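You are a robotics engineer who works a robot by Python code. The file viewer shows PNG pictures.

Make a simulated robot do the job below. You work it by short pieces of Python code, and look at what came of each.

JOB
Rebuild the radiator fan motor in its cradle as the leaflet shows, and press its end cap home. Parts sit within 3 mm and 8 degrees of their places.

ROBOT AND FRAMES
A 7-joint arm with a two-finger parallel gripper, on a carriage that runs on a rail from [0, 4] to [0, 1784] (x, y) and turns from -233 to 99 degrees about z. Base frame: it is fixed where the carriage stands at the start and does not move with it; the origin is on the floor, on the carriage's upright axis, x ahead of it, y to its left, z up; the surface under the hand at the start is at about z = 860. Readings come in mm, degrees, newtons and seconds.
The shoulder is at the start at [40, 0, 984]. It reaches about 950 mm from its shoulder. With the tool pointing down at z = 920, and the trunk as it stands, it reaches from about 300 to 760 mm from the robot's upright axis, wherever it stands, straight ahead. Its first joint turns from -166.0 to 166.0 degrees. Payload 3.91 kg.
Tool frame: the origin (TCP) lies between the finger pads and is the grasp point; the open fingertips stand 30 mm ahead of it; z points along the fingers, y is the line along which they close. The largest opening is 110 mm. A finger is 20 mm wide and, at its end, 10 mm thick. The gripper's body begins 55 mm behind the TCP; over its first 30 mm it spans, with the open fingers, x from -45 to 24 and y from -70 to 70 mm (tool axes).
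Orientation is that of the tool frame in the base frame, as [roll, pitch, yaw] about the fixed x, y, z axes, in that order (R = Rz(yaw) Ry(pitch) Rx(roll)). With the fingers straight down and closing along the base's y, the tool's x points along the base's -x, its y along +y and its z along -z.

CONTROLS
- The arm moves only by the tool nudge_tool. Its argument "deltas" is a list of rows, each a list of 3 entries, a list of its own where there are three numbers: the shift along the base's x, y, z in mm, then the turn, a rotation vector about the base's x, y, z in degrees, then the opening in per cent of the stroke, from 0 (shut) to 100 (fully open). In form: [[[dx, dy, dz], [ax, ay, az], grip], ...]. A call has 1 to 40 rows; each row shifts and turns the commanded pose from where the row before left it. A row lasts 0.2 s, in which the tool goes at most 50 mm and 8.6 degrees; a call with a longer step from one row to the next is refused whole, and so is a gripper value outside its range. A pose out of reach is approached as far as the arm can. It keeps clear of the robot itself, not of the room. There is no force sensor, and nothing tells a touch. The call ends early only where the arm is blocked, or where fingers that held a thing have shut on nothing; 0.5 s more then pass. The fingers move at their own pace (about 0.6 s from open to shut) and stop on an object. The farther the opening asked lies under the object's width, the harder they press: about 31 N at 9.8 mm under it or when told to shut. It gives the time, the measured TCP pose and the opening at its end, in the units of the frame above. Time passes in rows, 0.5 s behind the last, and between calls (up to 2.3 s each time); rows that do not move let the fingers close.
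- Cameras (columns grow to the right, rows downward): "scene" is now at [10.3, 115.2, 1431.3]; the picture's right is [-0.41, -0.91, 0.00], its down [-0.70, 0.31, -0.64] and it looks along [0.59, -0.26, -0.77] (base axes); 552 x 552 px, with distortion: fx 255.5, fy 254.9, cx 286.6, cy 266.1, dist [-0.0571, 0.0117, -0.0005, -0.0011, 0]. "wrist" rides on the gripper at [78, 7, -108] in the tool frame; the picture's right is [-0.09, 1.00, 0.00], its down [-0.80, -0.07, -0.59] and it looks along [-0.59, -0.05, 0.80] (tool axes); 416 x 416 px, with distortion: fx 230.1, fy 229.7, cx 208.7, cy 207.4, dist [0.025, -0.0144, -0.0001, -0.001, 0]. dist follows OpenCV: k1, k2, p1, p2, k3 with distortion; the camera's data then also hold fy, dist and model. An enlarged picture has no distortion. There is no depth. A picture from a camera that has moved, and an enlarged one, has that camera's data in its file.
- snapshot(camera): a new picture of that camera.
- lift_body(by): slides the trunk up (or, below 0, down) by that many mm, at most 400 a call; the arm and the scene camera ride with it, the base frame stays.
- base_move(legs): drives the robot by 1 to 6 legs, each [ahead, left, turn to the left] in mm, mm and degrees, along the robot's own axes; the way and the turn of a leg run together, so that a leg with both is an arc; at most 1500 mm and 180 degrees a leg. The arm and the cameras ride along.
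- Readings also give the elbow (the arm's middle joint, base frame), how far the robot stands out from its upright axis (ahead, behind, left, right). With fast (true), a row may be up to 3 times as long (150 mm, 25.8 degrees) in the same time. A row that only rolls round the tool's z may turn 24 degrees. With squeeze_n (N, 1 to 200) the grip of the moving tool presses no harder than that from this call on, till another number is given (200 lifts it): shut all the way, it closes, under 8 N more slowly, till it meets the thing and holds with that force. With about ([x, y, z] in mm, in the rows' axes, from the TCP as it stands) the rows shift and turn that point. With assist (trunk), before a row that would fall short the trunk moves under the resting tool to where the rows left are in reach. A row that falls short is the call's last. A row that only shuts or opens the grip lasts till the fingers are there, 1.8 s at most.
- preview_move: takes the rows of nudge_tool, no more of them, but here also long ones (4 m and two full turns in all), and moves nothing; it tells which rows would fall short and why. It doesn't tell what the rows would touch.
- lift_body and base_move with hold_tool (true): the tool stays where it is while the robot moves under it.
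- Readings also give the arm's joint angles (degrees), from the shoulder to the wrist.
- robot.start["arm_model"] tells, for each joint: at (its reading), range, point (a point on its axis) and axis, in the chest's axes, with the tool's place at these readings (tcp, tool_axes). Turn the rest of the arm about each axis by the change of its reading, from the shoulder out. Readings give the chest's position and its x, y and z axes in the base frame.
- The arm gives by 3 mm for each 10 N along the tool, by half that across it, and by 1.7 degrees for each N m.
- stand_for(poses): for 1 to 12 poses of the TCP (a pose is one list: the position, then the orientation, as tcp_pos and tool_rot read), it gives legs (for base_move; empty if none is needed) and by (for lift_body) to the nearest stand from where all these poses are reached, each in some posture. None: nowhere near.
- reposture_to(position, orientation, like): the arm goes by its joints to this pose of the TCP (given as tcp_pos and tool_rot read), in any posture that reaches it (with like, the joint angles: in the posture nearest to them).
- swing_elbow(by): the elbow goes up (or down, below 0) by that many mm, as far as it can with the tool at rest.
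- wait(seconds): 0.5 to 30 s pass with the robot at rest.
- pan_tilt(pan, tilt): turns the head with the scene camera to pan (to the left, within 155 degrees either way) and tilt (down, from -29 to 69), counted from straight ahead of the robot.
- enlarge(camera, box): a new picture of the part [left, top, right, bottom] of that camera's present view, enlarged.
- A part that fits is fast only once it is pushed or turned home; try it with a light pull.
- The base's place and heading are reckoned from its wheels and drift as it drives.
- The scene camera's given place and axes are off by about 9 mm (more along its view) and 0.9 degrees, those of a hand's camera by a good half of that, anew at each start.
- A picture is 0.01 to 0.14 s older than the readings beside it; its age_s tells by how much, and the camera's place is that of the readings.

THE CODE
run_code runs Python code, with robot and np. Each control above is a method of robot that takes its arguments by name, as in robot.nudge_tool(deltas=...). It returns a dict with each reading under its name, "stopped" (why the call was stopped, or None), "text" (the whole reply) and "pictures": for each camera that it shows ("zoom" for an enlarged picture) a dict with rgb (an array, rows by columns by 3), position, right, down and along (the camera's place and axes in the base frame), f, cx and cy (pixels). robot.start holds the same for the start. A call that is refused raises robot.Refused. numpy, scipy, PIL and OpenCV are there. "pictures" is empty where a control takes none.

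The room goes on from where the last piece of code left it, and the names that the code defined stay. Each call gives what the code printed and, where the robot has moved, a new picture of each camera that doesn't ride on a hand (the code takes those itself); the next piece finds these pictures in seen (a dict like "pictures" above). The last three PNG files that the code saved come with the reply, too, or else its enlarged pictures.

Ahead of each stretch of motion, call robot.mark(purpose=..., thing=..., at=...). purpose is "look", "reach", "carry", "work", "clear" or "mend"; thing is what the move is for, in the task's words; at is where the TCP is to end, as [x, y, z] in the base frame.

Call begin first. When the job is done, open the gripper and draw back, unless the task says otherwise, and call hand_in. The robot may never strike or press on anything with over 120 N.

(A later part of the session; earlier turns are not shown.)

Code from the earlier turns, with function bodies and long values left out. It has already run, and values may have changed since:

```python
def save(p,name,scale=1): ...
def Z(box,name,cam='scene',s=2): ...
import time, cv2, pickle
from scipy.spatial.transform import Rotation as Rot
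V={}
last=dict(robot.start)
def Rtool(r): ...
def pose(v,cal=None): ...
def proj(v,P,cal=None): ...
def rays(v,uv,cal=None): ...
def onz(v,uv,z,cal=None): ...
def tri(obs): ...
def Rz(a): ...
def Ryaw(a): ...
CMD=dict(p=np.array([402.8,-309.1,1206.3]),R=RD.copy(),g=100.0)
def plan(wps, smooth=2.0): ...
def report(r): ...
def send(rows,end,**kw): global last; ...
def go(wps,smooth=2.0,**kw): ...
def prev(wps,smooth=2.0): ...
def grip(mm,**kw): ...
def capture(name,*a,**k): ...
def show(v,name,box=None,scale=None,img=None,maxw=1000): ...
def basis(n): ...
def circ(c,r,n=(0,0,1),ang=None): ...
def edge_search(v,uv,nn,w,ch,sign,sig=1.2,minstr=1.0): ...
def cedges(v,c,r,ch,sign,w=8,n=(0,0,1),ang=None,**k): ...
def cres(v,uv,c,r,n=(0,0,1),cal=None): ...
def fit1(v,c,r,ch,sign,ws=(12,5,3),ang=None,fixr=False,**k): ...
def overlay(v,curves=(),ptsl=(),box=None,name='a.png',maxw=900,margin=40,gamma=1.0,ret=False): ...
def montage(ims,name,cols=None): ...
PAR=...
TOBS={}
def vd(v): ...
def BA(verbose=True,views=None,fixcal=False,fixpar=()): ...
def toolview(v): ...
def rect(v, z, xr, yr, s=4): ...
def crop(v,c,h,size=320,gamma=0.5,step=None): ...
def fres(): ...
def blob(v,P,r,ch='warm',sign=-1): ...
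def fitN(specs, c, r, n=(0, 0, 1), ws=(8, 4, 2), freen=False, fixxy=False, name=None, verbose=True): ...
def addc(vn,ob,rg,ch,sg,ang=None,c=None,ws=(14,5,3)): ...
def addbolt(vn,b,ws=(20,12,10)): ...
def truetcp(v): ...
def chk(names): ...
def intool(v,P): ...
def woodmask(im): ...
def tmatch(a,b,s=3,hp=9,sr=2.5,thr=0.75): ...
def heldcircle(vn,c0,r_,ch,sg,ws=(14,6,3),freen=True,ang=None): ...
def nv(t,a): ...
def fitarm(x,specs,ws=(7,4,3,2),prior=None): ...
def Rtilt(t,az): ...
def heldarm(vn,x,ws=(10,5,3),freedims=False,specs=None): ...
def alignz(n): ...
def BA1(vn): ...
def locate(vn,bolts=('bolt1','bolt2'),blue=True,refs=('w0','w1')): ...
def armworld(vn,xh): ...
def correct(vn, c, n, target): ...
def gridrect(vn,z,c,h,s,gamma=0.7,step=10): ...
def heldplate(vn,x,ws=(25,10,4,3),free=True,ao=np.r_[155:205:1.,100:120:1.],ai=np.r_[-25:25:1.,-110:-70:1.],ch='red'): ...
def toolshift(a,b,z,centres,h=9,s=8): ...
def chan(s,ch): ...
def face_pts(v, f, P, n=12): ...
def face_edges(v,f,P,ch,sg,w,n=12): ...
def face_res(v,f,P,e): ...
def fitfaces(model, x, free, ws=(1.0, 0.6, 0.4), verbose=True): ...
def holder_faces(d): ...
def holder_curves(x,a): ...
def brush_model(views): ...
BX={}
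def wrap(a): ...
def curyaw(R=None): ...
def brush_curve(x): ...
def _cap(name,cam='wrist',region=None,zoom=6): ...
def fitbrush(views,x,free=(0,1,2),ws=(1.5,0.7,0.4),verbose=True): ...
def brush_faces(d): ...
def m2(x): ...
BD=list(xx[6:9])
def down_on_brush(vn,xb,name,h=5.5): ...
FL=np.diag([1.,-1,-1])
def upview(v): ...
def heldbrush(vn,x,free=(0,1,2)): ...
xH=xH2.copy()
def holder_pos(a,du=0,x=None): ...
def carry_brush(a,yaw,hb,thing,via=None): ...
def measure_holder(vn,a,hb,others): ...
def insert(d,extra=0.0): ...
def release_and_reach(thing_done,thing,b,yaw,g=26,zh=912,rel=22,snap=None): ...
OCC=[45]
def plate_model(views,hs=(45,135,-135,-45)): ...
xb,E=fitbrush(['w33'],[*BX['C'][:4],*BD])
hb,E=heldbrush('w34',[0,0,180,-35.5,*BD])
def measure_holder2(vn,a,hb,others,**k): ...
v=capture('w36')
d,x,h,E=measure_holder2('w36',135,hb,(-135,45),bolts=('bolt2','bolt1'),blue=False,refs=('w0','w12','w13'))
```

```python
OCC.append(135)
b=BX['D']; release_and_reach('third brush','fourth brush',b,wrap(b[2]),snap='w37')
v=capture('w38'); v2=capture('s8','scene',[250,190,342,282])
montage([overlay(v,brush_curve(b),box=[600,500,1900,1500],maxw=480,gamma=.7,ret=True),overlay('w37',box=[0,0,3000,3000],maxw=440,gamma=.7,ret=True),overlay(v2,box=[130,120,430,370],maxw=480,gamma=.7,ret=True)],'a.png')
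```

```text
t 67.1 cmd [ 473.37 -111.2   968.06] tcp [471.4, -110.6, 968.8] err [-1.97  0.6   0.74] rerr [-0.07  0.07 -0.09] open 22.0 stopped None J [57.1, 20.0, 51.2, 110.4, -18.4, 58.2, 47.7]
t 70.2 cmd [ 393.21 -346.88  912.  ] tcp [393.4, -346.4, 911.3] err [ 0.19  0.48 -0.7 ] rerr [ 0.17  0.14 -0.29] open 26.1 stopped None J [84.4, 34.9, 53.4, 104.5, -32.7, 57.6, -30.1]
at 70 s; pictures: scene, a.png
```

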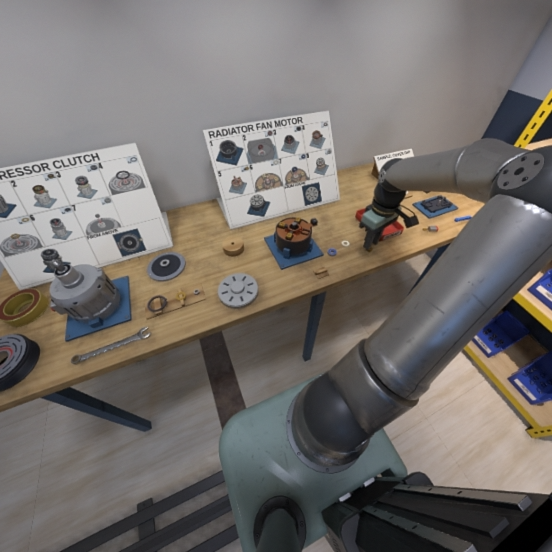

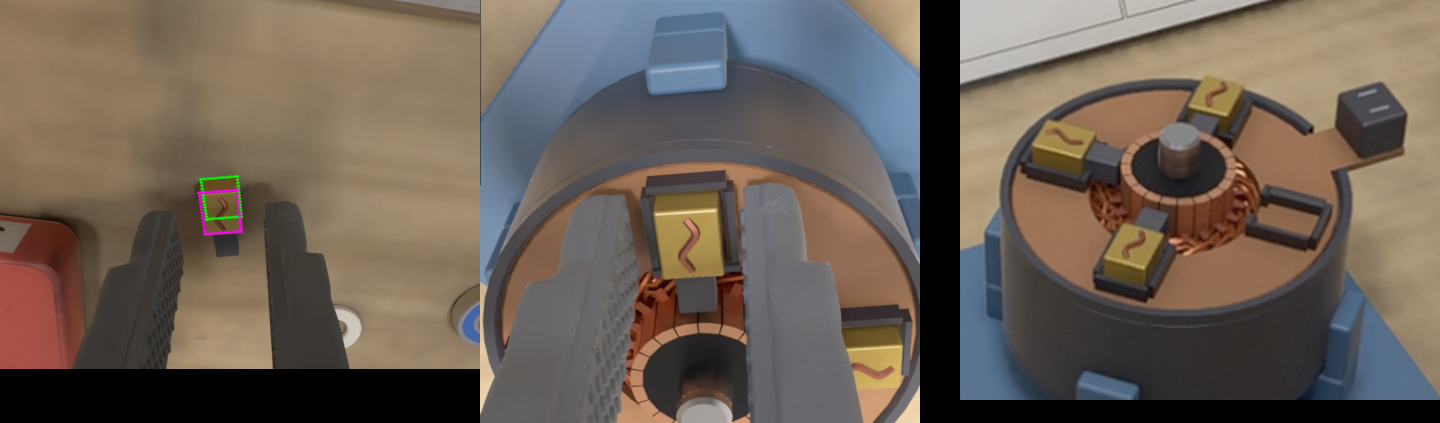

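```python
locate('w38',bolts=('bolt1',),blue=True,refs=('w0','w20','w33'))
xb,E=fitbrush(['w38'],[*BX['D'][:4],*BD])
v=down_on_brush('w38',xb,'w39')
hb,E=heldbrush('w39',[0,0.1,179.6,-35.5,*BD],free=(0,)); hb2,E=heldbrush('w39',hb,free=(0,3))
im=overlay('_u',brush_curve(hb),[E['_u']],maxw=350,gamma=.7,margin=70,ret=True)
assert 11<last['opening']<13
xH[:2]=[498.4,-136.5]
r=carry_brush(-135,45,hb,'fourth brush')
v=capture('w40')
d,x,h,E=measure_holder2('w40',-135,hb,(135,-45),bolts=('bolt1',),blue=True,refs=('w0','w20','w22'))
montage([im,overlay(v,holder_curves(x,-135),[E['w40']],maxw=800,gamma=.7,margin=200,ret=True)],'a.png')
```

```text
w38 d [ 0.29  0.21 -1.04  0.02  0.09 -0.17] {'pr': 0.98, 'blueo': 0.16, 'bluei': 0.21, 'bolt1': 1.44, 'w0': 0.23, 'w20': 0.39, 'w33': 0.34}
w38 vis [ 393.46 -345.99  911.36] -cmd [ 0.25  0.89 -0.64] -read [0.06 0.41 0.06] rot-cmd [ 0.36  0.05 -0.35]
[ 392.85 -346.78   11.53  859.5     7.9     6.22   10.71] n 72 mad 0.073
in tool [ 0.8  -0.96 51.85] dyaw -1.0169270056931055
t 71.3 cmd [ 392.6  -347.67  895.64] tcp [391.9, -347.3, 894.4] err [-0.7   0.37 -1.24] rerr [ 0.22 -0.06  0.22] open 26.1 stopped None J [83.5, 35.9, 51.9, 105.5, -33.8, 55.6, -28.9]
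t 72.8 cmd [ 392.6  -347.67  895.64] tcp [392.0, -347.2, 894.4] err [-0.6   0.47 -1.24] rerr [ 0.22 -0.06  0.22] open 12.0 stopped None J [83.5, 35.9, 51.9, 105.5, -33.8, 55.6, -28.9]
[ -0.8    0.1  179.6  -35.5    7.9    6.22  10.71] n 62 mad 0.081
[  0.19   0.1  179.6  -34.05   7.9    6.22  10.71] n 59 mad 0.032
t 76.1 cmd [ 470.89 -163.72  975.75] tcp [470.2, -164.0, 975.4] err [-0.69 -0.28 -0.35] rerr [ 0.14 -0.   -0.09] open 12.0 stopped None J [72.7, 29.3, 67.2, 107.2, -29.9, 63.9, -38.9]
w40 d [ 0.35  0.61  0.6  -0.05  0.06 -0.  ] {'pr': 0.56, 'blueo': 0.11, 'bluei': 0.1, 'bolt1': 0.2, 'w0': 0.17, 'w20': 0.21, 'w22': 0.28}
w40 vis [ 471.03 -163.4   974.73] -cmd [ 0.15  0.32 -1.03] -read [ 0.83  0.6  -0.67] rot-cmd [ 0.31  0.04 -0.09]
[ 498.31 -136.58   -0.31  932.75    6.77    9.41   44.25   27.      3.81] n 16 mad 0.026
[ -0.23   0.1  179.6  -35.5    7.9    6.22  10.71] n 49 mad 0.101
holder in tool [-2.21 -0.3  41.98] [-2.33 -0.3  41.98] brush [-0.8 -0.1 35.5] dyaw 0.09 world move [ 1.14  0.88 -6.48] [ 1.23  0.97 -6.48]
at 76 s; pictures: scene, a.png
```

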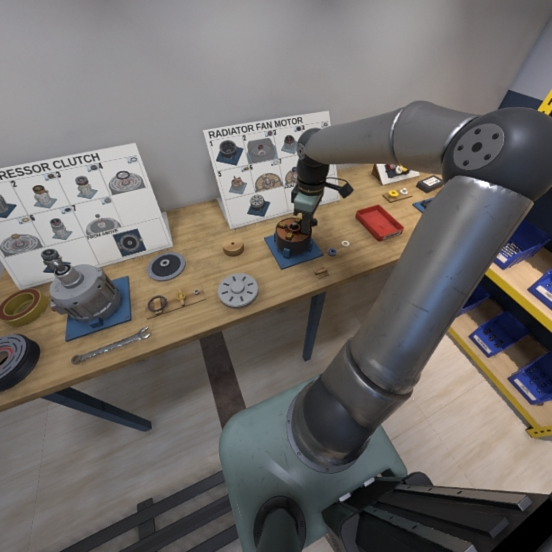

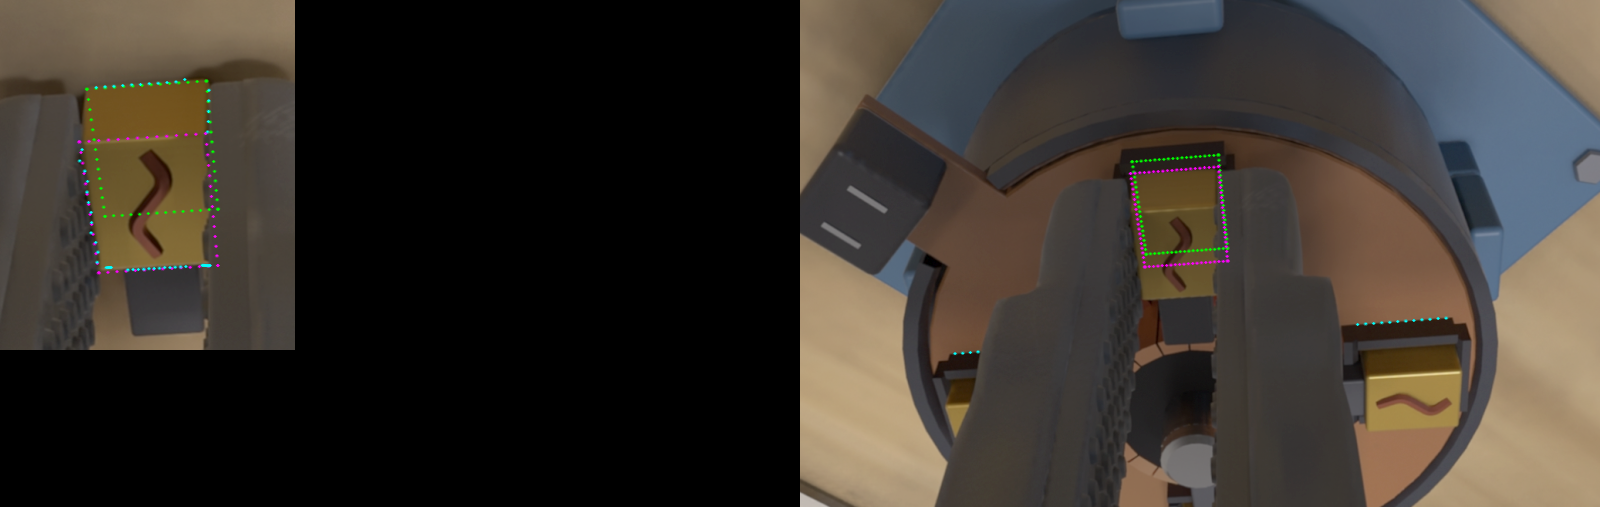

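```python
def ecc(a,b,z=24.8):
    f=lambda n:cv2.GaussianBlur(rect(toolview(V[n]),z,(-10,10),(-8,8),16)[...,1].astype(np.float32),(0,0),1.5)
    A,B=f(a),f(b); T=A[44:276,56:200]; M=np.array([[1,0,56],[0,1,44]],np.float32)
    cc,M=cv2.findTransformECC(T,B,M,cv2.MOTION_AFFINE,(3,200,1e-7)); c=M@[72,116,1]
    print(a,b,round(cc,3),'scale',round(M[1,1],4),round(M[0,0],4),'shift x,y',-(c[1]-160)/16,-(c[0]-128)/16)
ecc('w34','w39'); ecc('w39','w40'); ecc('w34','w35'); ecc('w35','w40'); ecc('w34','w36'); ecc('w36','w37')
for a,b in [('w38','w39'),('w33','w34')]:
    V[b]['d']=np.zeros(6); tmatch(a,b,hp=5,thr=0.7)
    if (a,b) in TOBS: BA1(b)
    chk([b])
```

```text
w34 w39 0.394 scale 0.9531 0.8807 shift x,y -0.2641235999763012 -0.008558418601751328
w39 w40 0.972 scale 1.0037 0.9984 shift x,y -0.020108883501961827 -0.001886230194941163
w34 w35 0.948 scale 1.027 1.0339 shift x,y -0.005942448507994413 -0.033509497763589025
w35 w40 0.67 scale 1.0014 0.913 shift x,y -0.20217306166887283 0.05538494000211358
w34 w36 0.955 scale 1.0284 1.0364 shift x,y -0.01306037395261228 -0.02990445215255022
w36 w37 0.969 scale 1.0042 0.9879 shift x,y 0.08625868521630764 0.3792933798395097
w38 w39 few 5
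w39 vis [ 393.77 -347.62  894.65] -cmd [ 1.17  0.05 -0.99] -read [ 1.77 -0.42  0.25] rot-cmd [ 0.35 -0.07  0.14]
w33 w34 few 1
w34 vis [ 358.73 -286.57  895.45] -cmd [-0.66  0.49  0.2 ] -read [-0.47  0.63  1.65] rot-cmd [-0.01 -0.21 -0.01]
at 76 s; pictures: none, as the robot has not moved
```

```python
hb[:4]=[0.0,0.1,179.6,-34.7]
p,R=truetcp(V['w40']); d=R@np.array([-2.22,-0.2,7.0]); insert(d)
v=capture('w41')
d,x,h,E=measure_holder2('w41',-135,hb,(135,-45),bolts=('bolt1',),blue=True,refs=('w0','w20','w22')); ecc('w40','w41')
overlay(v,holder_curves(x,-135)[:1],maxw=400,gamma=.7,margin=130)
# the washer, from stored pictures
cW,rW,_,E=fitN([('w20','B',-1,np.arange(-150,-10,3)),('w22','B',-1,np.arange(-150,-10,3)),('w33','B',-1,np.arange(-110,30,3)),('w0','B',-1,np.arange(-70,70,3))],[447,-295,861],12,ws=(14,6,3),name='washer top outer')
cW2,rW2,_,E=fitN([('w20','B',-1,np.arange(30,170,3)),('w22','B',-1,np.arange(30,170,3)),('w33','B',-1,np.arange(70,210,3)),('w0','B',-1,np.arange(110,250,3))],cW,rW,ws=(4,3),name='washer near edge')
cW3,rW3,_,E=fitN([('w20','B',1,np.arange(30,170,3)),('w22','B',1,np.arange(30,170,3)),('w33','B',1,np.arange(70,210,3)),('w0','B',1,np.arange(110,250,3))],cW,6.4,ws=(6,3),name='washer inner')
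montage([overlay(n,[circ(cW,rW,ang=np.arange(0,360,8)),circ(cW-[0,0,1.6],rW,ang=np.arange(0,360,8))],maxw=450,margin=20,ret=True) for n in ['w33','w22']],'b.png')
```

```text
t 77.2 cmd [ 472.6  -162.27  968.76] tcp [472.3, -161.6, 968.5] err [-0.3   0.67 -0.26] rerr [ 0.21 -0.07  0.01] open 12.0 stopped None J [72.0, 29.7, 66.6, 107.5, -30.4, 63.2, -38.3]
w41 d [-0.32  0.31 -0.03  0.02  0.02  0.  ] {'pr': 0.26, 'blueo': 0.07, 'bluei': 0.1, 'bolt1': 0.2, 'w0': 0.15, 'w20': 0.27, 'w22': 0.29}
w41 vis [ 472.39 -161.93  968.7 ] -cmd [-0.21  0.34 -0.05] -read [ 0.09 -0.33  0.2 ] rot-cmd [ 0.28  0.01 -0.07]
[ 498.34 -136.56   -0.31  932.75    6.77    9.41   44.25   27.      3.81] n 17 mad 0.037
[ -0.21   0.1  179.6  -34.7    7.9    6.22  10.71] n 42 mad 0.147
holder in tool [-0.28 -0.34 35.95] [-0.36 -0.34 35.95] brush [ 0.  -0.1 34.7] dyaw 0.07 world move [ 0.36  0.03 -1.25] [ 0.42  0.09 -1.25]
w40 w41 0.999 scale 1.0004 0.9989 shift x,y -0.014025500742718577 -0.0021407326985354302
a.png box [1005, 911, 1394, 1304] scale 1.018
washer top outer [ 446.01 -295.05  862.18] r 11.9 n  mad 0.016 [47, 47, 47, 47]
washer near edge [ 446.05 -295.03  862.01] r 11.98 n  mad 0.029 [47, 47, 47, 47]
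washer inner [ 445.99 -295.05  861.93] r 6.36 n  mad 0.017 [47, 47, 47, 47]
at 77 s; pictures: scene, a.png, b.png
```

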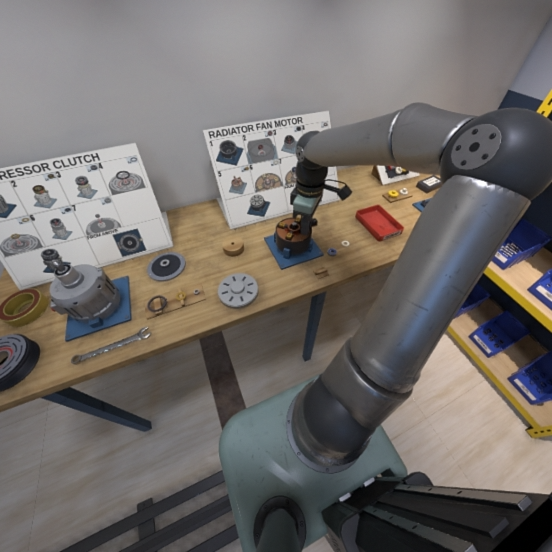

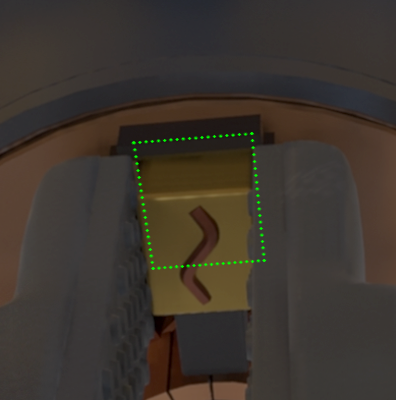

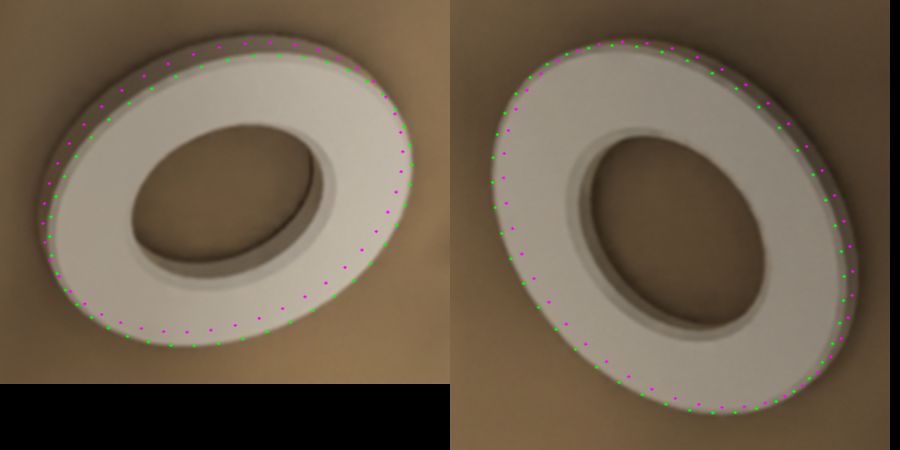

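```python
OCC.append(-135)
def release_and_reach(thing_done,thing,b,yaw,g=26,zh=912,rel=22,snap=None,zat=895,zup=1008):
    p0=CMD['p'].copy()
    robot.mark(purpose='clear',thing=thing_done,at=[float(round(p0[0])),float(round(p0[1])),float(zup-5)])
    if rel: grip(rel)
    if snap: capture(snap,region=[140,120,270,245])
    robot.mark(purpose='reach',thing=thing,at=[float(round(b[0])),float(round(b[1])),float(zat)])
    T=np.array([b[0],b[1],zh]); d=T-p0; d[2]=0; u=d/np.linalg.norm(d); y0=curyaw()
    wps=[dict(p=np.r_[p0[:2],zup],v=25),dict(p=np.r_[(T-u*22)[:2],995],R=Ryaw(y0+0.8*(yaw-y0)),g=g),dict(p=np.r_[T[:2],zh+38],R=Ryaw(yaw),v=30),dict(p=T,v=20)]
    return go(wps)
release_and_reach('fourth brush','washer',cW,0,g=36,zh=900,snap='w42',zat=890)
v=capture('w43'); v2=capture('s9','scene',[250,190,342,282])
locate('w43',bolts=('bolt1',),blue=True,refs=('w0','w20','w33'))
cw,n,e=heldcircle('w43',intool('w43',[cW[0],cW[1],862.1]),11.95,'B',-1,freen=False,ws=(8,4,3)); print(intool('w43',[cW[0],cW[1],862.1]))
montage([overlay(v,[circ(cW,12)],box=[600,500,1900,1500],maxw=480,gamma=.7,ret=True),overlay('w42',box=[0,0,3000,3000],maxw=440,gamma=.7,ret=True),overlay(v2,box=[130,120,430,370],maxw=480,gamma=.7,ret=True)],'a.png')
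```

```text
t 78.2 cmd [ 472.6  -162.27  968.76] tcp [472.4, -161.6, 968.5] err [-0.2   0.67 -0.26] rerr [ 0.21 -0.07  0.01] open 22.0 stopped None J [72.0, 29.7, 66.6, 107.5, -30.4, 63.2, -38.3]
t 81.1 cmd [ 446.01 -295.05  900.  ] tcp [444.6, -295.9, 901.0] err [-1.41 -0.85  1.  ] rerr [ 0.2 -0.  -0.1] open 36.2 stopped None J [73.0, 35.3, 49.5, 103.8, -31.8, 56.0, -10.0]
w43 d [ 0.63  0.89  0.25  0.12  0.04 -0.06] {'pr': 0.82, 'blueo': 0.19, 'bluei': 0.14, 'bolt1': 1.17, 'w0': 0.33, 'w20': 0.44, 'w33': 0.36}
w43 vis [ 445.7  -294.41  900.29] -cmd [-0.31  0.64  0.29] -read [ 1.1   1.49 -0.71] rot-cmd [ 0.39  0.01 -0.1 ]
w43 in tool [ 0.06 -0.83 37.49] tilt deg [-0. -0.] 120 0.019
[-0.32 -0.9  38.18]
at 81 s; pictures: scene, a.png
```

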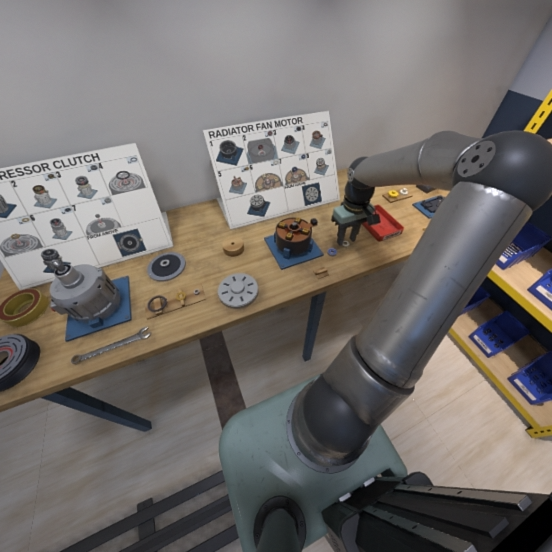

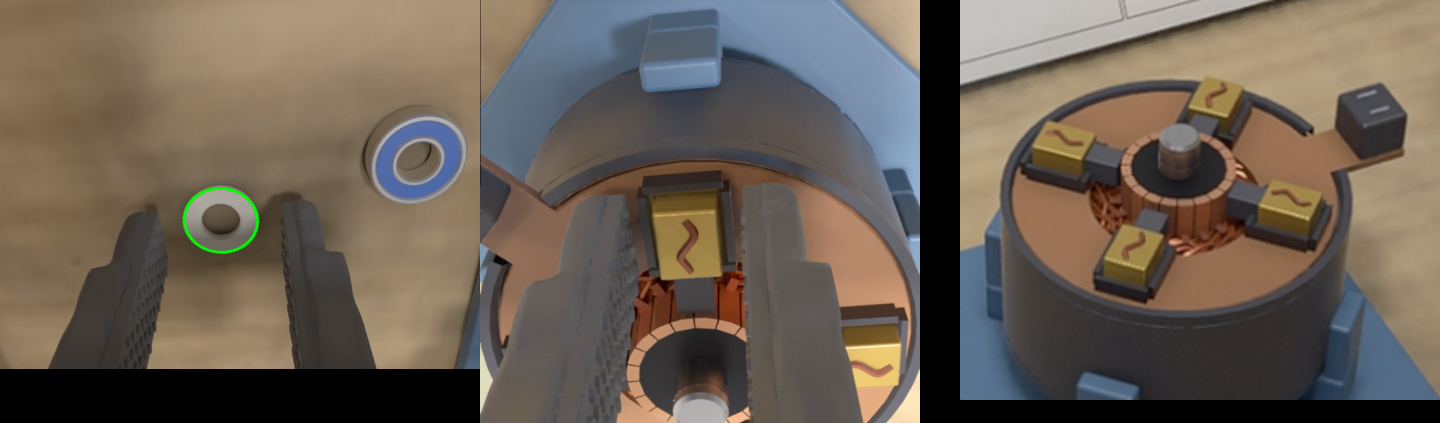

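```python
p,Rv=truetcp(V['w43']); d=Rv@np.array([-0.3,-0.88,38.2])
FIX=Rot.from_rotvec([-0.28,0,0],degrees=True).as_matrix()
r=go([dict(p=CMD['p']+[d[0],d[1]+0.15,-10.6],R=FIX@Ryaw(0),v=5)],smooth=1.2)
v=capture('w44'); locate('w44',bolts=(),blue=True,refs=('w0','w20','w43'))
t=intool('w44',[cW[0],cW[1],862.1]); print('washer in tool',t)
if 27.0<t[2]<28.1 and np.abs(t[:2]).max()<1.5:
    grip(0,squeeze_n=12)
    v=capture('w45',region=[150,140,270,240]); cw,n,e=heldcircle('w45',[t[0],0,t[2]],12.0,'B',-1,ws=(8,4,3),ang=np.r_[-70:70:2,110:250:2])
    overlay(v,ptsl=[e],maxw=500,gamma=.7,margin=120)
```

```text
t 82.2 cmd [ 446.3  -295.52  889.4 ] tcp [445.1, -296.1, 891.3] err [-1.2  -0.58  1.9 ] rerr [-0.02  0.2  -0.1 ] open 36.2 stopped None J [72.0, 36.0, 48.4, 104.4, -32.9, 54.9, -9.1]
w44 d [-0.78  1.08 -0.01  0.23  0.01 -0.03] {'pr': 1.18, 'blueo': 3.59, 'bluei': 1.68, 'w0': 0.75, 'w20': 0.87, 'w43': 0.45}
w44 vis [ 445.79 -295.01  889.97] -cmd [-0.51  0.51  0.57] -read [ 0.69  1.09 -1.33] rot-cmd [ 0.26  0.17 -0.12]
washer in tool [-0.3  -0.03 27.86]
t 83.7 cmd [ 446.3  -295.52  889.4 ] tcp [445.3, -296.5, 890.9] err [-1.   -0.98  1.5 ] rerr [ 0.18 -0.2   0.  ] open 22.9 stopped None J [72.3, 36.0, 48.5, 104.4, -32.8, 54.5, -9.5]
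w45 in tool [-0.58 -0.02 28.15] tilt deg [-0.15 -0.  ] 134 0.012
a.png box [86, 91, 528, 508] scale 1.131
at 84 s; pictures: scene, a.png
```

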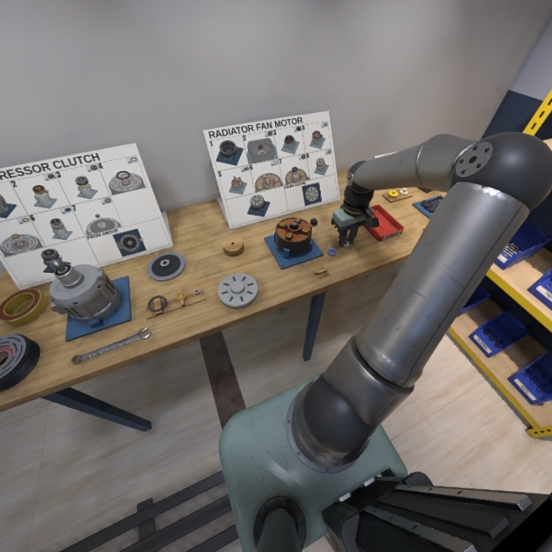

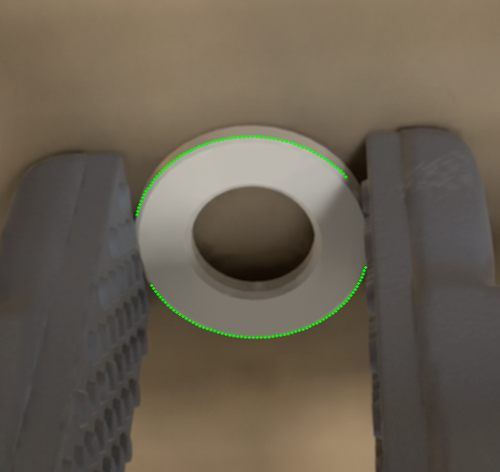

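```python
C=PAR['seat'].copy(); p0=CMD['p'].copy(); hw=np.array([-0.4,-0.02,27.85])
robot.mark(purpose='carry',thing='washer',at=[498,-137,975])
T=np.array([C[0]-0.3,C[1]-0.2,992.0])
r=go([dict(p=p0+[0,0,45],v=22),dict(p=[456,-265,1002],v=32),dict(p=T+[0,0,16],v=32),dict(p=T,v=10)])
v=capture('w46'); locate('w46')
cw,n,e=heldcircle('w46',hw,12.0,'B',-1,ws=(8,4,3),ang=np.r_[-70:70:2,110:250:2])
tc=intool('w46',[C[0],C[1],943.8]); print('comm in tool',tc,'shaft top',intool('w46',[C[0],C[1],956.2]))
overlay(toolview(v),[circ(tc,14.25),circ(tc-[0,0,12.4],5)],[e],maxw=600,gamma=.7,margin=80)
```

```text
t 86.8 cmd [ 498.16 -137.11  992.  ] tcp [497.4, -135.6, 991.6] err [-0.76  1.51 -0.4 ] rerr [ 0.18 -0.2   0.  ] open 22.9 stopped None J [61.1, 25.6, 57.3, 102.7, -23.8, 64.7, 4.1]
w46 d [ 0.35  0.32  0.93  0.05 -0.01 -0.  ] {'pr': 0.57, 'blueo': 0.09, 'bluei': 0.08, 'bolt1': 0.1, 'bolt2': 0.21, 'w0': 0.16, 'w1': 0.13}
w46 vis [ 497.9  -136.48  991.21] -cmd [-0.27  0.62 -0.79] -read [ 0.5  -0.88 -0.39] rot-cmd [ 0.31 -0.13 -0.04]
w46 in tool [-0.65 -0.03 28.22] tilt deg [-0.46 -0.11] 137 0.013
comm in tool [-0.46 -0.44 47.41] shaft top [-0.49 -0.44 35.01]
a.png box [1011, 878, 1397, 1310] scale 1.389
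at 87 s; pictures: scene, a.png
```

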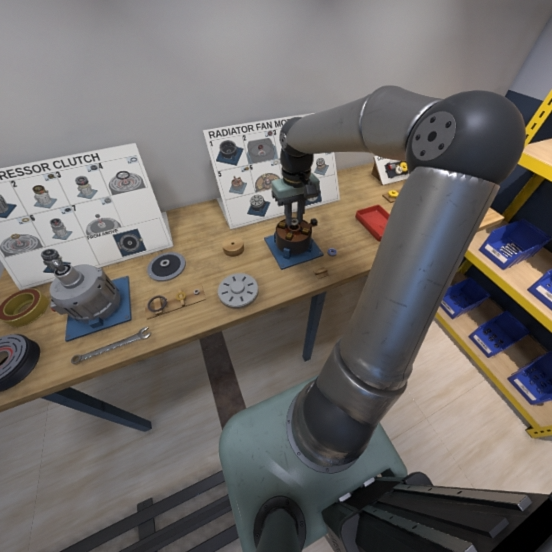

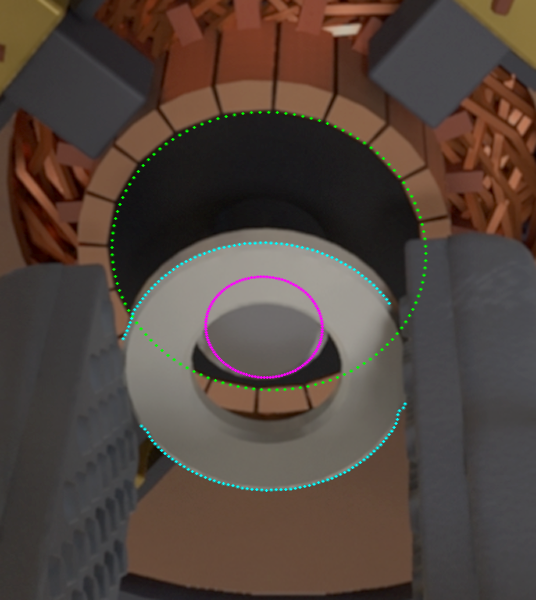

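```python
def shaft_in_tool(vn,ang=np.r_[-85:85:1.5]):
    tc=intool(vn,[C[0],C[1],943.8]); c,r_,e,sd=fit1(toolview(V[vn]),tc,14.22,'warm',1,ws=(10,5,3),ang=ang); print('comm',c,round(r_,2),round(sd,3),'pred',tc)
    return tc+(c-tc)*1.2-[0,0,12.4]
ts=shaft_in_tool('w46'); p,Rv=truetcp(V['w46']); d=Rv@(ts-hw); print(ts,d)
p0=CMD['p'].copy()
r=go([dict(p=p0+[d[0],d[1],-2.5],T=1.2),dict(p=p0+[d[0],d[1],-9],v=3)],smooth=1.0)
v=capture('w47'); locate('w47')
cw,n,e=heldcircle('w47',hw,12.0,'B',-1,ws=(8,4,3),ang=np.r_[-70:70:2,110:250:2]); ts=shaft_in_tool('w47',np.r_[-70:70:1.5]); print(ts)
overlay(toolview(v),[circ(ts,5)],[e],maxw=450,gamma=.7,margin=80)
```

```text
comm [-0.26 -0.79 47.41] 14.25 0.043 pred [-0.46 -0.44 47.41]
[-0.22 -0.86 35.01] [-0.16 -0.83 -7.16]
t 88.0 cmd [ 498.   -137.94  983.  ] tcp [497.5, -136.4, 982.8] err [-0.5   1.54 -0.2 ] rerr [ 0.18 -0.1   0.  ] open 22.9 stopped None J [60.7, 26.1, 56.7, 103.4, -24.3, 63.6, 4.4]
w47 d [-0.01  0.55  0.03 -0.09  0.05  0.04] {'pr': 0.54, 'blueo': 0.09, 'bluei': 0.09, 'bolt1': 0.05, 'bolt2': 0.22, 'w0': 0.17, 'w1': 0.15}
w47 vis [ 497.69 -137.48  982.68] -cmd [-0.31  0.46 -0.32] -read [ 0.19 -1.08 -0.12] rot-cmd [ 0.29 -0.11 -0.04]
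w47 in tool [-0.17  0.06 27.43] tilt deg [0.32 0.06] 133 0.017
comm [-0.51  0.21 38.88] 14.27 0.044 pred [-0.7   0.56 38.88]
[-0.47  0.14 26.48]
a.png box [1019, 972, 1383, 1310] scale 1.236
at 88 s; pictures: scene, a.png
```

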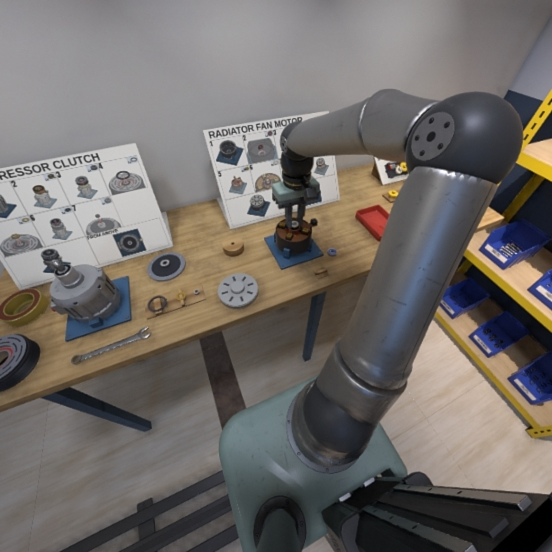

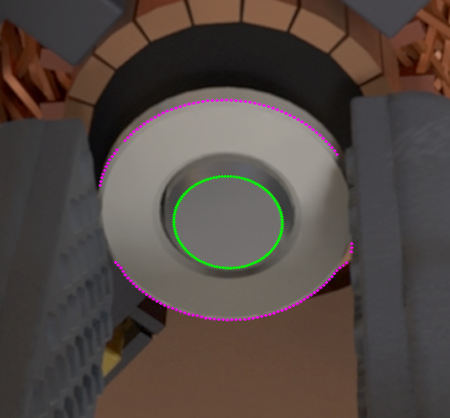

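```python
r=go([dict(p=CMD['p']+[0.05,0.1,-7.9],v=4)],smooth=1.0)
release_and_reach('washer','blue bearing',PAR['blue'],0,g=41,zh=908,rel=33,snap='w48',zat=892,zup=1010)
v=capture('w49'); v2=capture('s10','scene',[250,190,342,282])
locate('w49',bolts=(),blue=True,refs=('w0','w20','w33'))
t=intool('w49',PAR['blue']); print('blue in tool',t)
montage([overlay(v,[circ(PAR['blue'],12)],box=[600,500,1900,1500],maxw=480,gamma=.7,ret=True),overlay('w48',box=[0,0,3000,3000],maxw=440,gamma=.7,ret=True),overlay(v2,box=[130,120,430,370],maxw=480,gamma=.7,ret=True)],'a.png')
```

```text
t 88.9 cmd [ 498.05 -137.84  975.1 ] tcp [497.7, -137.3, 975.7] err [-0.35  0.54  0.6 ] rerr [ 0.18 -0.1   0.  ] open 22.9 stopped None J [60.3, 26.6, 56.1, 104.0, -24.9, 62.6, 4.8]
t 89.5 cmd [ 498.05 -137.84  975.1 ] tcp [497.6, -137.3, 975.7] err [-0.45  0.54  0.6 ] rerr [ 0.18 -0.1   0.  ] open 33.0 stopped None J [60.3, 26.6, 56.1, 104.0, -24.9, 62.6, 4.8]
t 91.9 cmd [ 428.25 -234.91  908.  ] tcp [426.9, -233.2, 906.9] err [-1.35  1.71 -1.1 ] rerr [-0.1 -0.2 -0. ] open 41.0 stopped None J [73.6, 28.5, 52.7, 113.5, -28.9, 51.8, -5.7]
w49 d [-1.35  1.36  1.36 -0.04  0.09 -0.01] {'pr': 1.27, 'blueo': 0.31, 'bluei': 0.3, 'w0': 0.27, 'w20': 0.31, 'w33': 0.34}
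w49 vis [ 427.83 -233.79  906.94] -cmd [-0.42  1.12 -1.06] -read [ 0.93 -0.59  0.04] rot-cmd [ 0.01 -0.21 -0.05]
blue in tool [-0.27 -1.13 39.99]
at 92 s; pictures: scene, a.png
```

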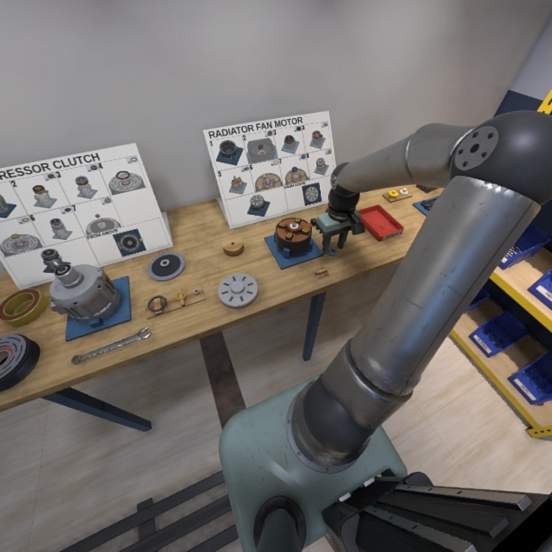

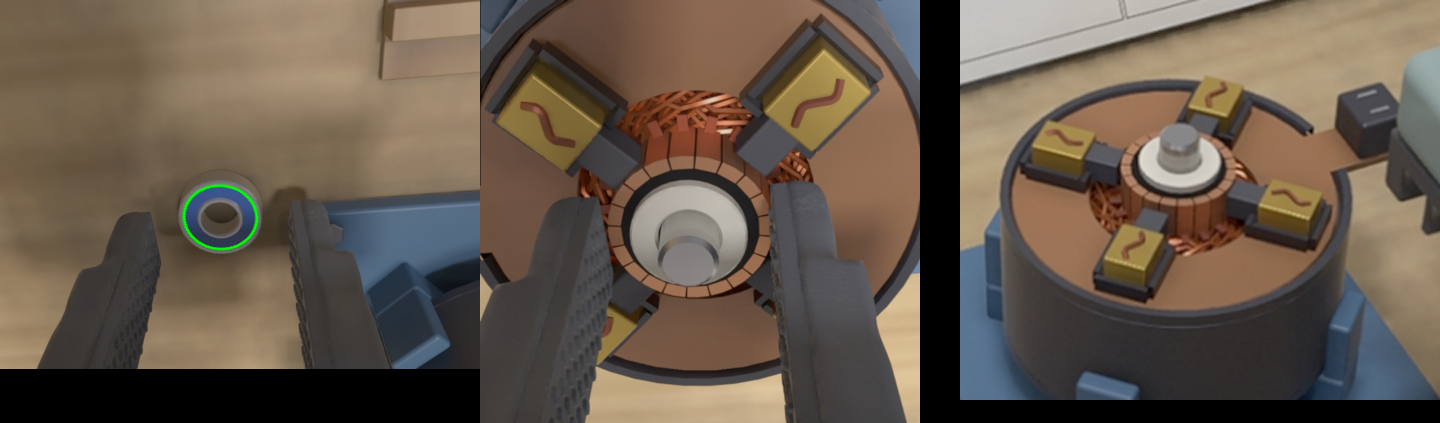

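```python
p,Rv=truetcp(V['w49']); d=Rv@t; p0=CMD['p'].copy()
r=go([dict(p=p0+[d[0],d[1],-6],R=Ryaw(35),g=37.5),dict(p=p0+[d[0],d[1],-15.3],v=6)],smooth=1.3)
v=capture('w50',region=[140,130,280,240]); cb,n,e=heldcircle('w50',[0,0,24.7],11.97,'blue',-1,freen=False,ws=(16,6,3))
if np.abs(cb[:2]).max()<1.8 and 23<cb[2]<26.3:
    grip(0,squeeze_n=16)
    v=capture('w51',region=[140,130,280,240]); cb,n,e=heldcircle('w51',[cb[0],0,cb[2]],11.97,'blue',-1,ws=(10,5,3))
print('radius check',fit1(V['w49'],PAR['blue'],11.97,'blue',-1)[1])
overlay(v,ptsl=[e],maxw=450,gamma=.7,margin=160)
```

```text
t 93.8 cmd [ 428.67 -236.03  892.7 ] tcp [427.5, -234.6, 893.2] err [-1.17  1.43  0.5 ] rerr [ 0.06 -0.08 -0.2 ] open 38.1 stopped None J [77.8, 34.1, 59.4, 114.0, -36.9, 53.1, -34.0]
w50 in tool [-0.35  0.06 25.84] tilt deg [-0. -0.] 116 0.028
t 94.9 cmd [ 428.67 -236.03  892.7 ] tcp [427.5, -234.6, 893.0] err [-1.17  1.43  0.3 ] rerr [ 0.06 -0.08 -0.2 ] open 26.8 stopped None J [77.8, 34.1, 59.3, 114.0, -36.9, 53.1, -34.1]
w51 in tool [-0.58 -0.05 25.91] tilt deg [-0.52 -0.51] 113 0.027
radius check 11.908578730253078
a.png box [102, 121, 632, 620] scale 0.849
at 95 s; pictures: scene, a.png
```

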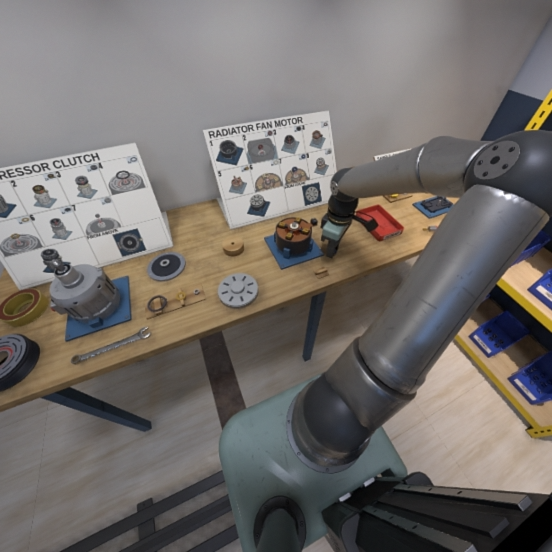

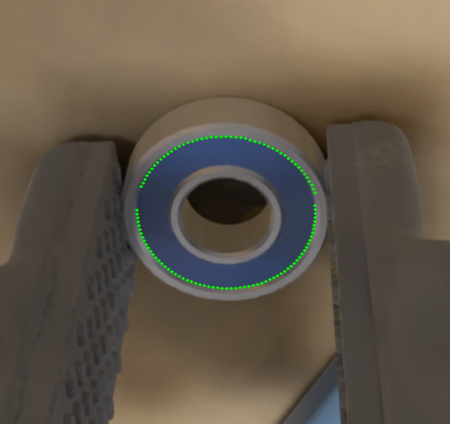

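```python
hbv,n,e=heldcircle('w51',cb,11.91,'blue',-1,ws=(5,3),freen=False)
robot.mark(purpose='carry',thing='blue bearing',at=[498,-137,980])
p0=CMD['p'].copy(); T=np.array([498.35,-137.85,994.2])
r=go([dict(p=p0+[0,0,55],v=24),dict(p=[437,-224,1002],v=30),dict(p=T+[0,0,16],R=FIX@Ryaw(0),v=30),dict(p=T,v=10)])
v=capture('w52'); locate('w52',blue=False,refs=('w0','w1','w46'))
cb,n,e=heldcircle('w52',hbv,11.91,'blue',-1,ws=(8,4,3))
ts=shaft_in_tool('w52',np.r_[-80:80:1.5]); p,Rv=truetcp(v); d=Rv@(ts-hbv); print(ts,d)
overlay(toolview(v),[circ(ts,5)],[e],maxw=500,gamma=.7,margin=170)
```

```text
w51 in tool [ 0.13  0.07 24.76] tilt deg [-0. -0.] 115 0.035
t 97.8 cmd [ 498.35 -137.85  994.2 ] tcp [498.2, -135.1, 993.2] err [-0.15  2.75 -1.  ] rerr [-0.02  0.2   0.1 ] open 26.8 stopped None J [60.4, 25.3, 56.5, 102.2, -23.5, 65.2, 3.6]
w52 d [-0.21  1.56 -0.37 -0.06  0.11 -0.03] {'pr': 0.98, 'bolt1': 0.1, 'bolt2': 0.25, 'w0': 0.17, 'w1': 0.13, 'w46': 0.07}
w52 vis [ 498.32 -137.32  993.55] -cmd [-0.03  0.53 -0.65] -read [ 0.12 -2.22  0.35] rot-cmd [0.04 0.15 0.13]
w52 in tool [-0.29 -0.04 25.4 ] tilt deg [-0.59 -0.14] 120 0.02
comm [-0.02  0.24 49.75] 14.22 0.042 pred [-0.28  0.62 49.75]
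[ 0.04  0.16 37.35] [  0.06   0.04 -12.59]
a.png box [925, 892, 1475, 1411] scale 0.909
at 98 s; pictures: scene, a.png
```

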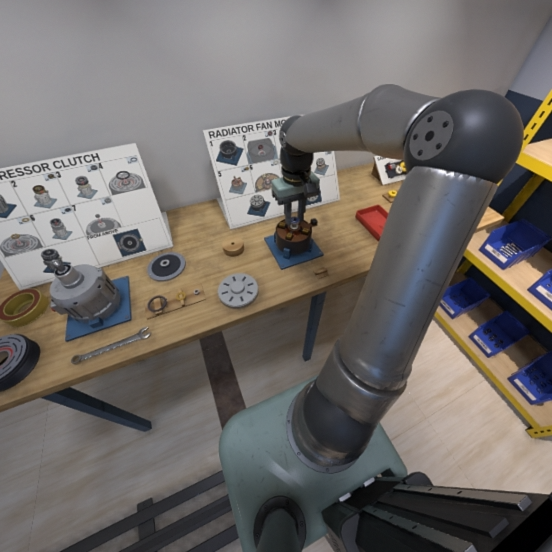

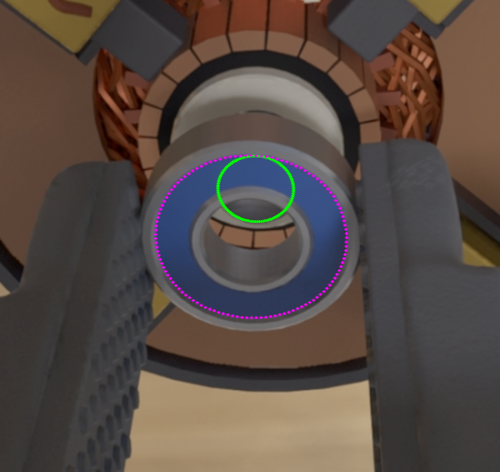

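```python
r=go([dict(p=CMD['p']+[-0.1,0.1,-14.6],v=3.5)],smooth=1.0)
v=capture('w53'); locate('w53',blue=False,refs=('w0','w1','w46'))
cb,n,e=heldcircle('w53',hbv,11.91,'blue',-1,ws=(8,4,3)); p,Rv=truetcp(v); print('seal world',p+Rv@cb)
overlay(toolview(v),ptsl=[e],maxw=450,gamma=.7,margin=150)
# the end cap, from stored pictures
print(tri([('s0',(355,713)),('s7',(0,0))]) if False else '')
capV=[n for n in V if not n.startswith('_') and V[n]['cam']=='wrist' and V[n]['rgb'].shape[1]>2000]
for n in capV:
    uv=proj(V[n],circ([418,64,878],53)); H,W=V[n]['rgb'].shape[:2]; f=((uv[:,0]>0)&(uv[:,0]<W)&(uv[:,1]>0)&(uv[:,1]<H)).mean()
    if f>0.1: print(n,round(f,2),pose(V[n])[0])
montage([gridrect(n,878,(418,64),(65,65),3.6,step=20) for n in ['s0','w12','w28']],'b.png')
```

```text
t 99.3 cmd [ 498.25 -137.75  979.6 ] tcp [498.4, -136.8, 979.7] err [0.15 0.95 0.1 ] rerr [-0.02  0.2   0.1 ] open 26.8 stopped None J [60.5, 26.6, 56.8, 103.6, -25.2, 63.5, 4.9]
w53 d [ 0.18 -0.21  0.56  0.05  0.04 -0.06] {'pr': 0.47, 'bolt1': 0.07, 'bolt2': 0.15, 'w0': 0.18, 'w1': 0.16, 'w46': 0.09}
w53 vis [ 497.89 -137.23  978.94] -cmd [-0.36  0.52 -0.66] -read [-0.51 -0.43 -0.76] rot-cmd [0.03 0.11 0.19]
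w53 in tool [-0.29 -0.04 25.41] tilt deg [-0.66 -0.15] 120 0.021
seal world [ 498.13 -137.38  953.53]
a.png box [945, 912, 1455, 1391] scale 0.882

w0 0.38 [ 319.47 -294.98 1312.13]
w1 0.36 [ 452.61  -96.4  1180.36]
w9 0.42 [368.81 148.53 976.37]
w12 0.36 [ 415.74 -122.72 1145.2 ]
w13 0.25 [ 414.94 -124.69 1096.05]
w14 0.21 [ 414.31 -125.54 1082.55]
w15 0.12 [ 414.01 -125.46 1069.11]
w23 0.21 [ 352.99 -141.36 1018.64]
w28 0.38 [ 276.16  -97.2  1018.15]
w40 0.75 [ 402.12 -212.59 1081.18]
w41 0.65 [ 403.45 -211.09 1075.15]
w46 0.24 [ 414.41 -122.66 1097.7 ]
w47 0.22 [ 414.25 -123.63 1089.21]
w52 0.24 [ 415.32 -123.25 1100.39]
w53 0.21 [ 414.8  -123.22 1085.71]
at 99 s; pictures: scene, a.png, b.png
```

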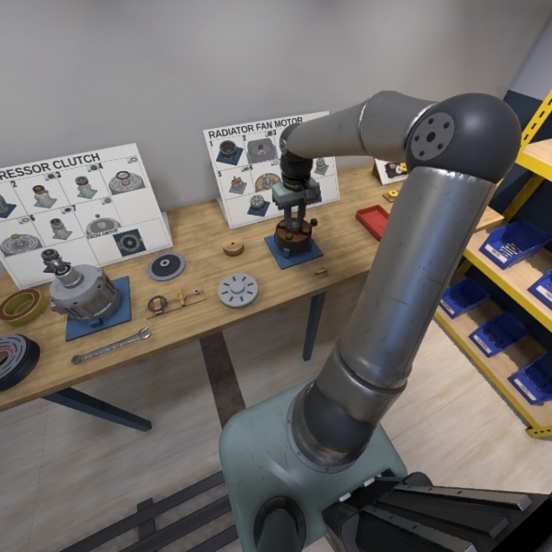

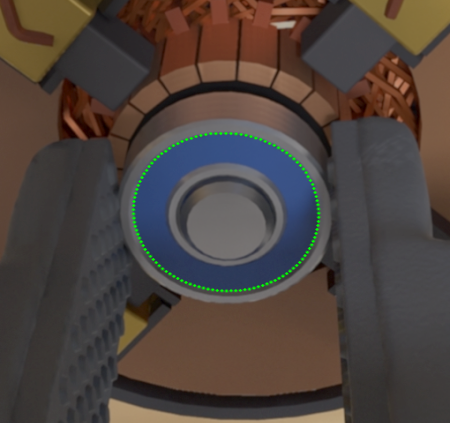

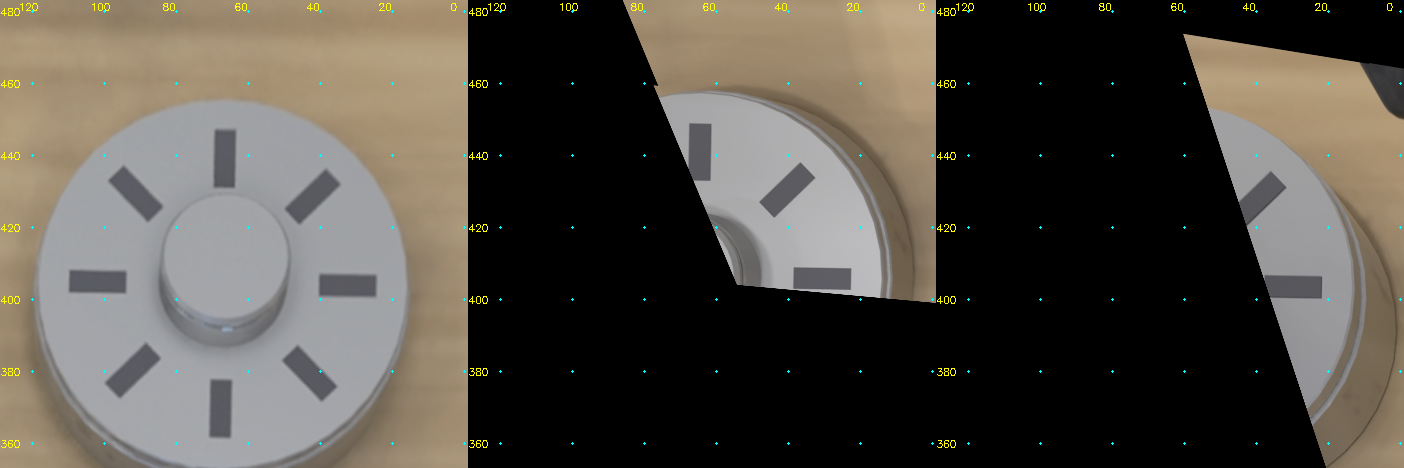

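```python
def vent_faces(d):
    u0,u1,w=d; return [(u0+1,w,u1-1,w,0,1,0,0),(u0+1,-w,u1-1,-w,0,-1,0,0),(u0,-w+.7,u0,w-.7,-1,0,0,0),(u1,-w+.7,u1,w-.7,1,0,0,0)]
def vent_model(spec): return lambda x:[(vn,f,np.array([x[0],x[1],x[2]+a,x[3]]),'gray',1) for vn,As in spec for a in As for f in vent_faces(x[4:7])]
xc,E=fitfaces(vent_model([('w12',(0,-45,-90)),('w28',(-90,-135)),('w1',(0,-45)),('w0',(-90,-45)),('w46',(-45,))]),[406,66,-1,876.5,23,39,3],range(7),ws=(2.5,1.2,0.6,0.4))
cB,rB,_,E=fitN([('w12','gray',1,np.arange(-100,-20,1)),('w28','gray',1,np.arange(-150,-60,1))],[xc[0],xc[1],859.5],53,fixxy=True,ws=(6,3),name='bottom')
cur=[circ([xc[0],xc[1],859.5],52.8),circ([xc[0],xc[1],xc[3]],51),circ([xc[0],xc[1],xc[3]+9],16.6),circ([xc[0],xc[1],xc[3]],18)]
v9=V['w9']; v9['d']=np.zeros(6)
montage([overlay(n,cur,maxw=480,margin=20,gamma=.8,ret=True) for n in ['s0','w40','w12']],'a.png')
```

```text
[406.25  67.03  -1.08 875.61  23.    41.27   3.1 ] n 97 mad 0.029
bottom [406.25  67.03 859.98] r 53.42 n  mad 0.045 [70, 80]
at 99 s; pictures: a.png
```

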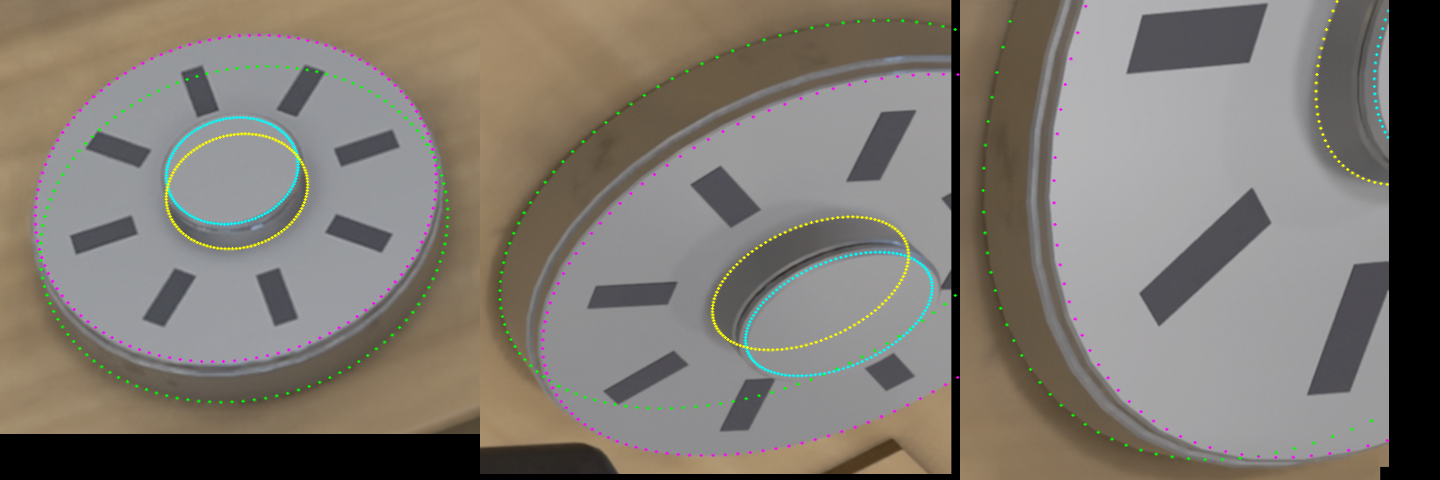

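```python
xc,E=fitfaces(vent_model([('w12',(0,-45,-90)),('w28',(-90,-135)),('w1',(0,-45)),('w0',(-90,-45)),('w46',(-45,)),('w40',(0,45,90,135,180,-135,-90,-45))]),[406.2,67.5,-1,875.6,26.5,42,3],range(7),ws=(2.5,1.2,0.6,0.4))
release_and_reach('blue bearing','end cap',xc,xc[2],g=50,zh=928,rel=37,snap='w54',zat=906,zup=1010)
v=capture('w55'); v2=capture('s11','scene',[250,190,342,282])
ALL=(0,45,90,135,180,-135,-90,-45)
montage([overlay(v,[circ([xc[0],xc[1],xc[3]],51)],box=[500,400,1950,1550],maxw=520,gamma=.7,ret=True),overlay('w54',box=[0,0,3000,3000],maxw=440,gamma=.7,ret=True),overlay(v2,box=[130,120,430,370],maxw=480,gamma=.7,ret=True)],'a.png')
```

```text
[406.19  66.96  -0.97 875.61  26.79  42.99   3.13] n 513 mad 0.052
t 99.9 cmd [ 498.25 -137.75  979.6 ] tcp [498.4, -136.8, 979.6] err [0.15 0.95 0.  ] rerr [-0.12  0.1  -0.1 ] open 36.8 stopped None J [60.4, 26.6, 56.6, 103.5, -25.1, 63.5, 5.4]
t 102.7 cmd [406.19  66.96 928.  ] tcp [406.3, 67.3, 927.3] err [ 0.11  0.34 -0.7 ] rerr [-0.1   0.    0.07] open 50.0 stopped None J [47.1, 15.5, 64.1, 126.4, -18.8, 48.3, 29.9]
at 103 s; pictures: scene, a.png
```

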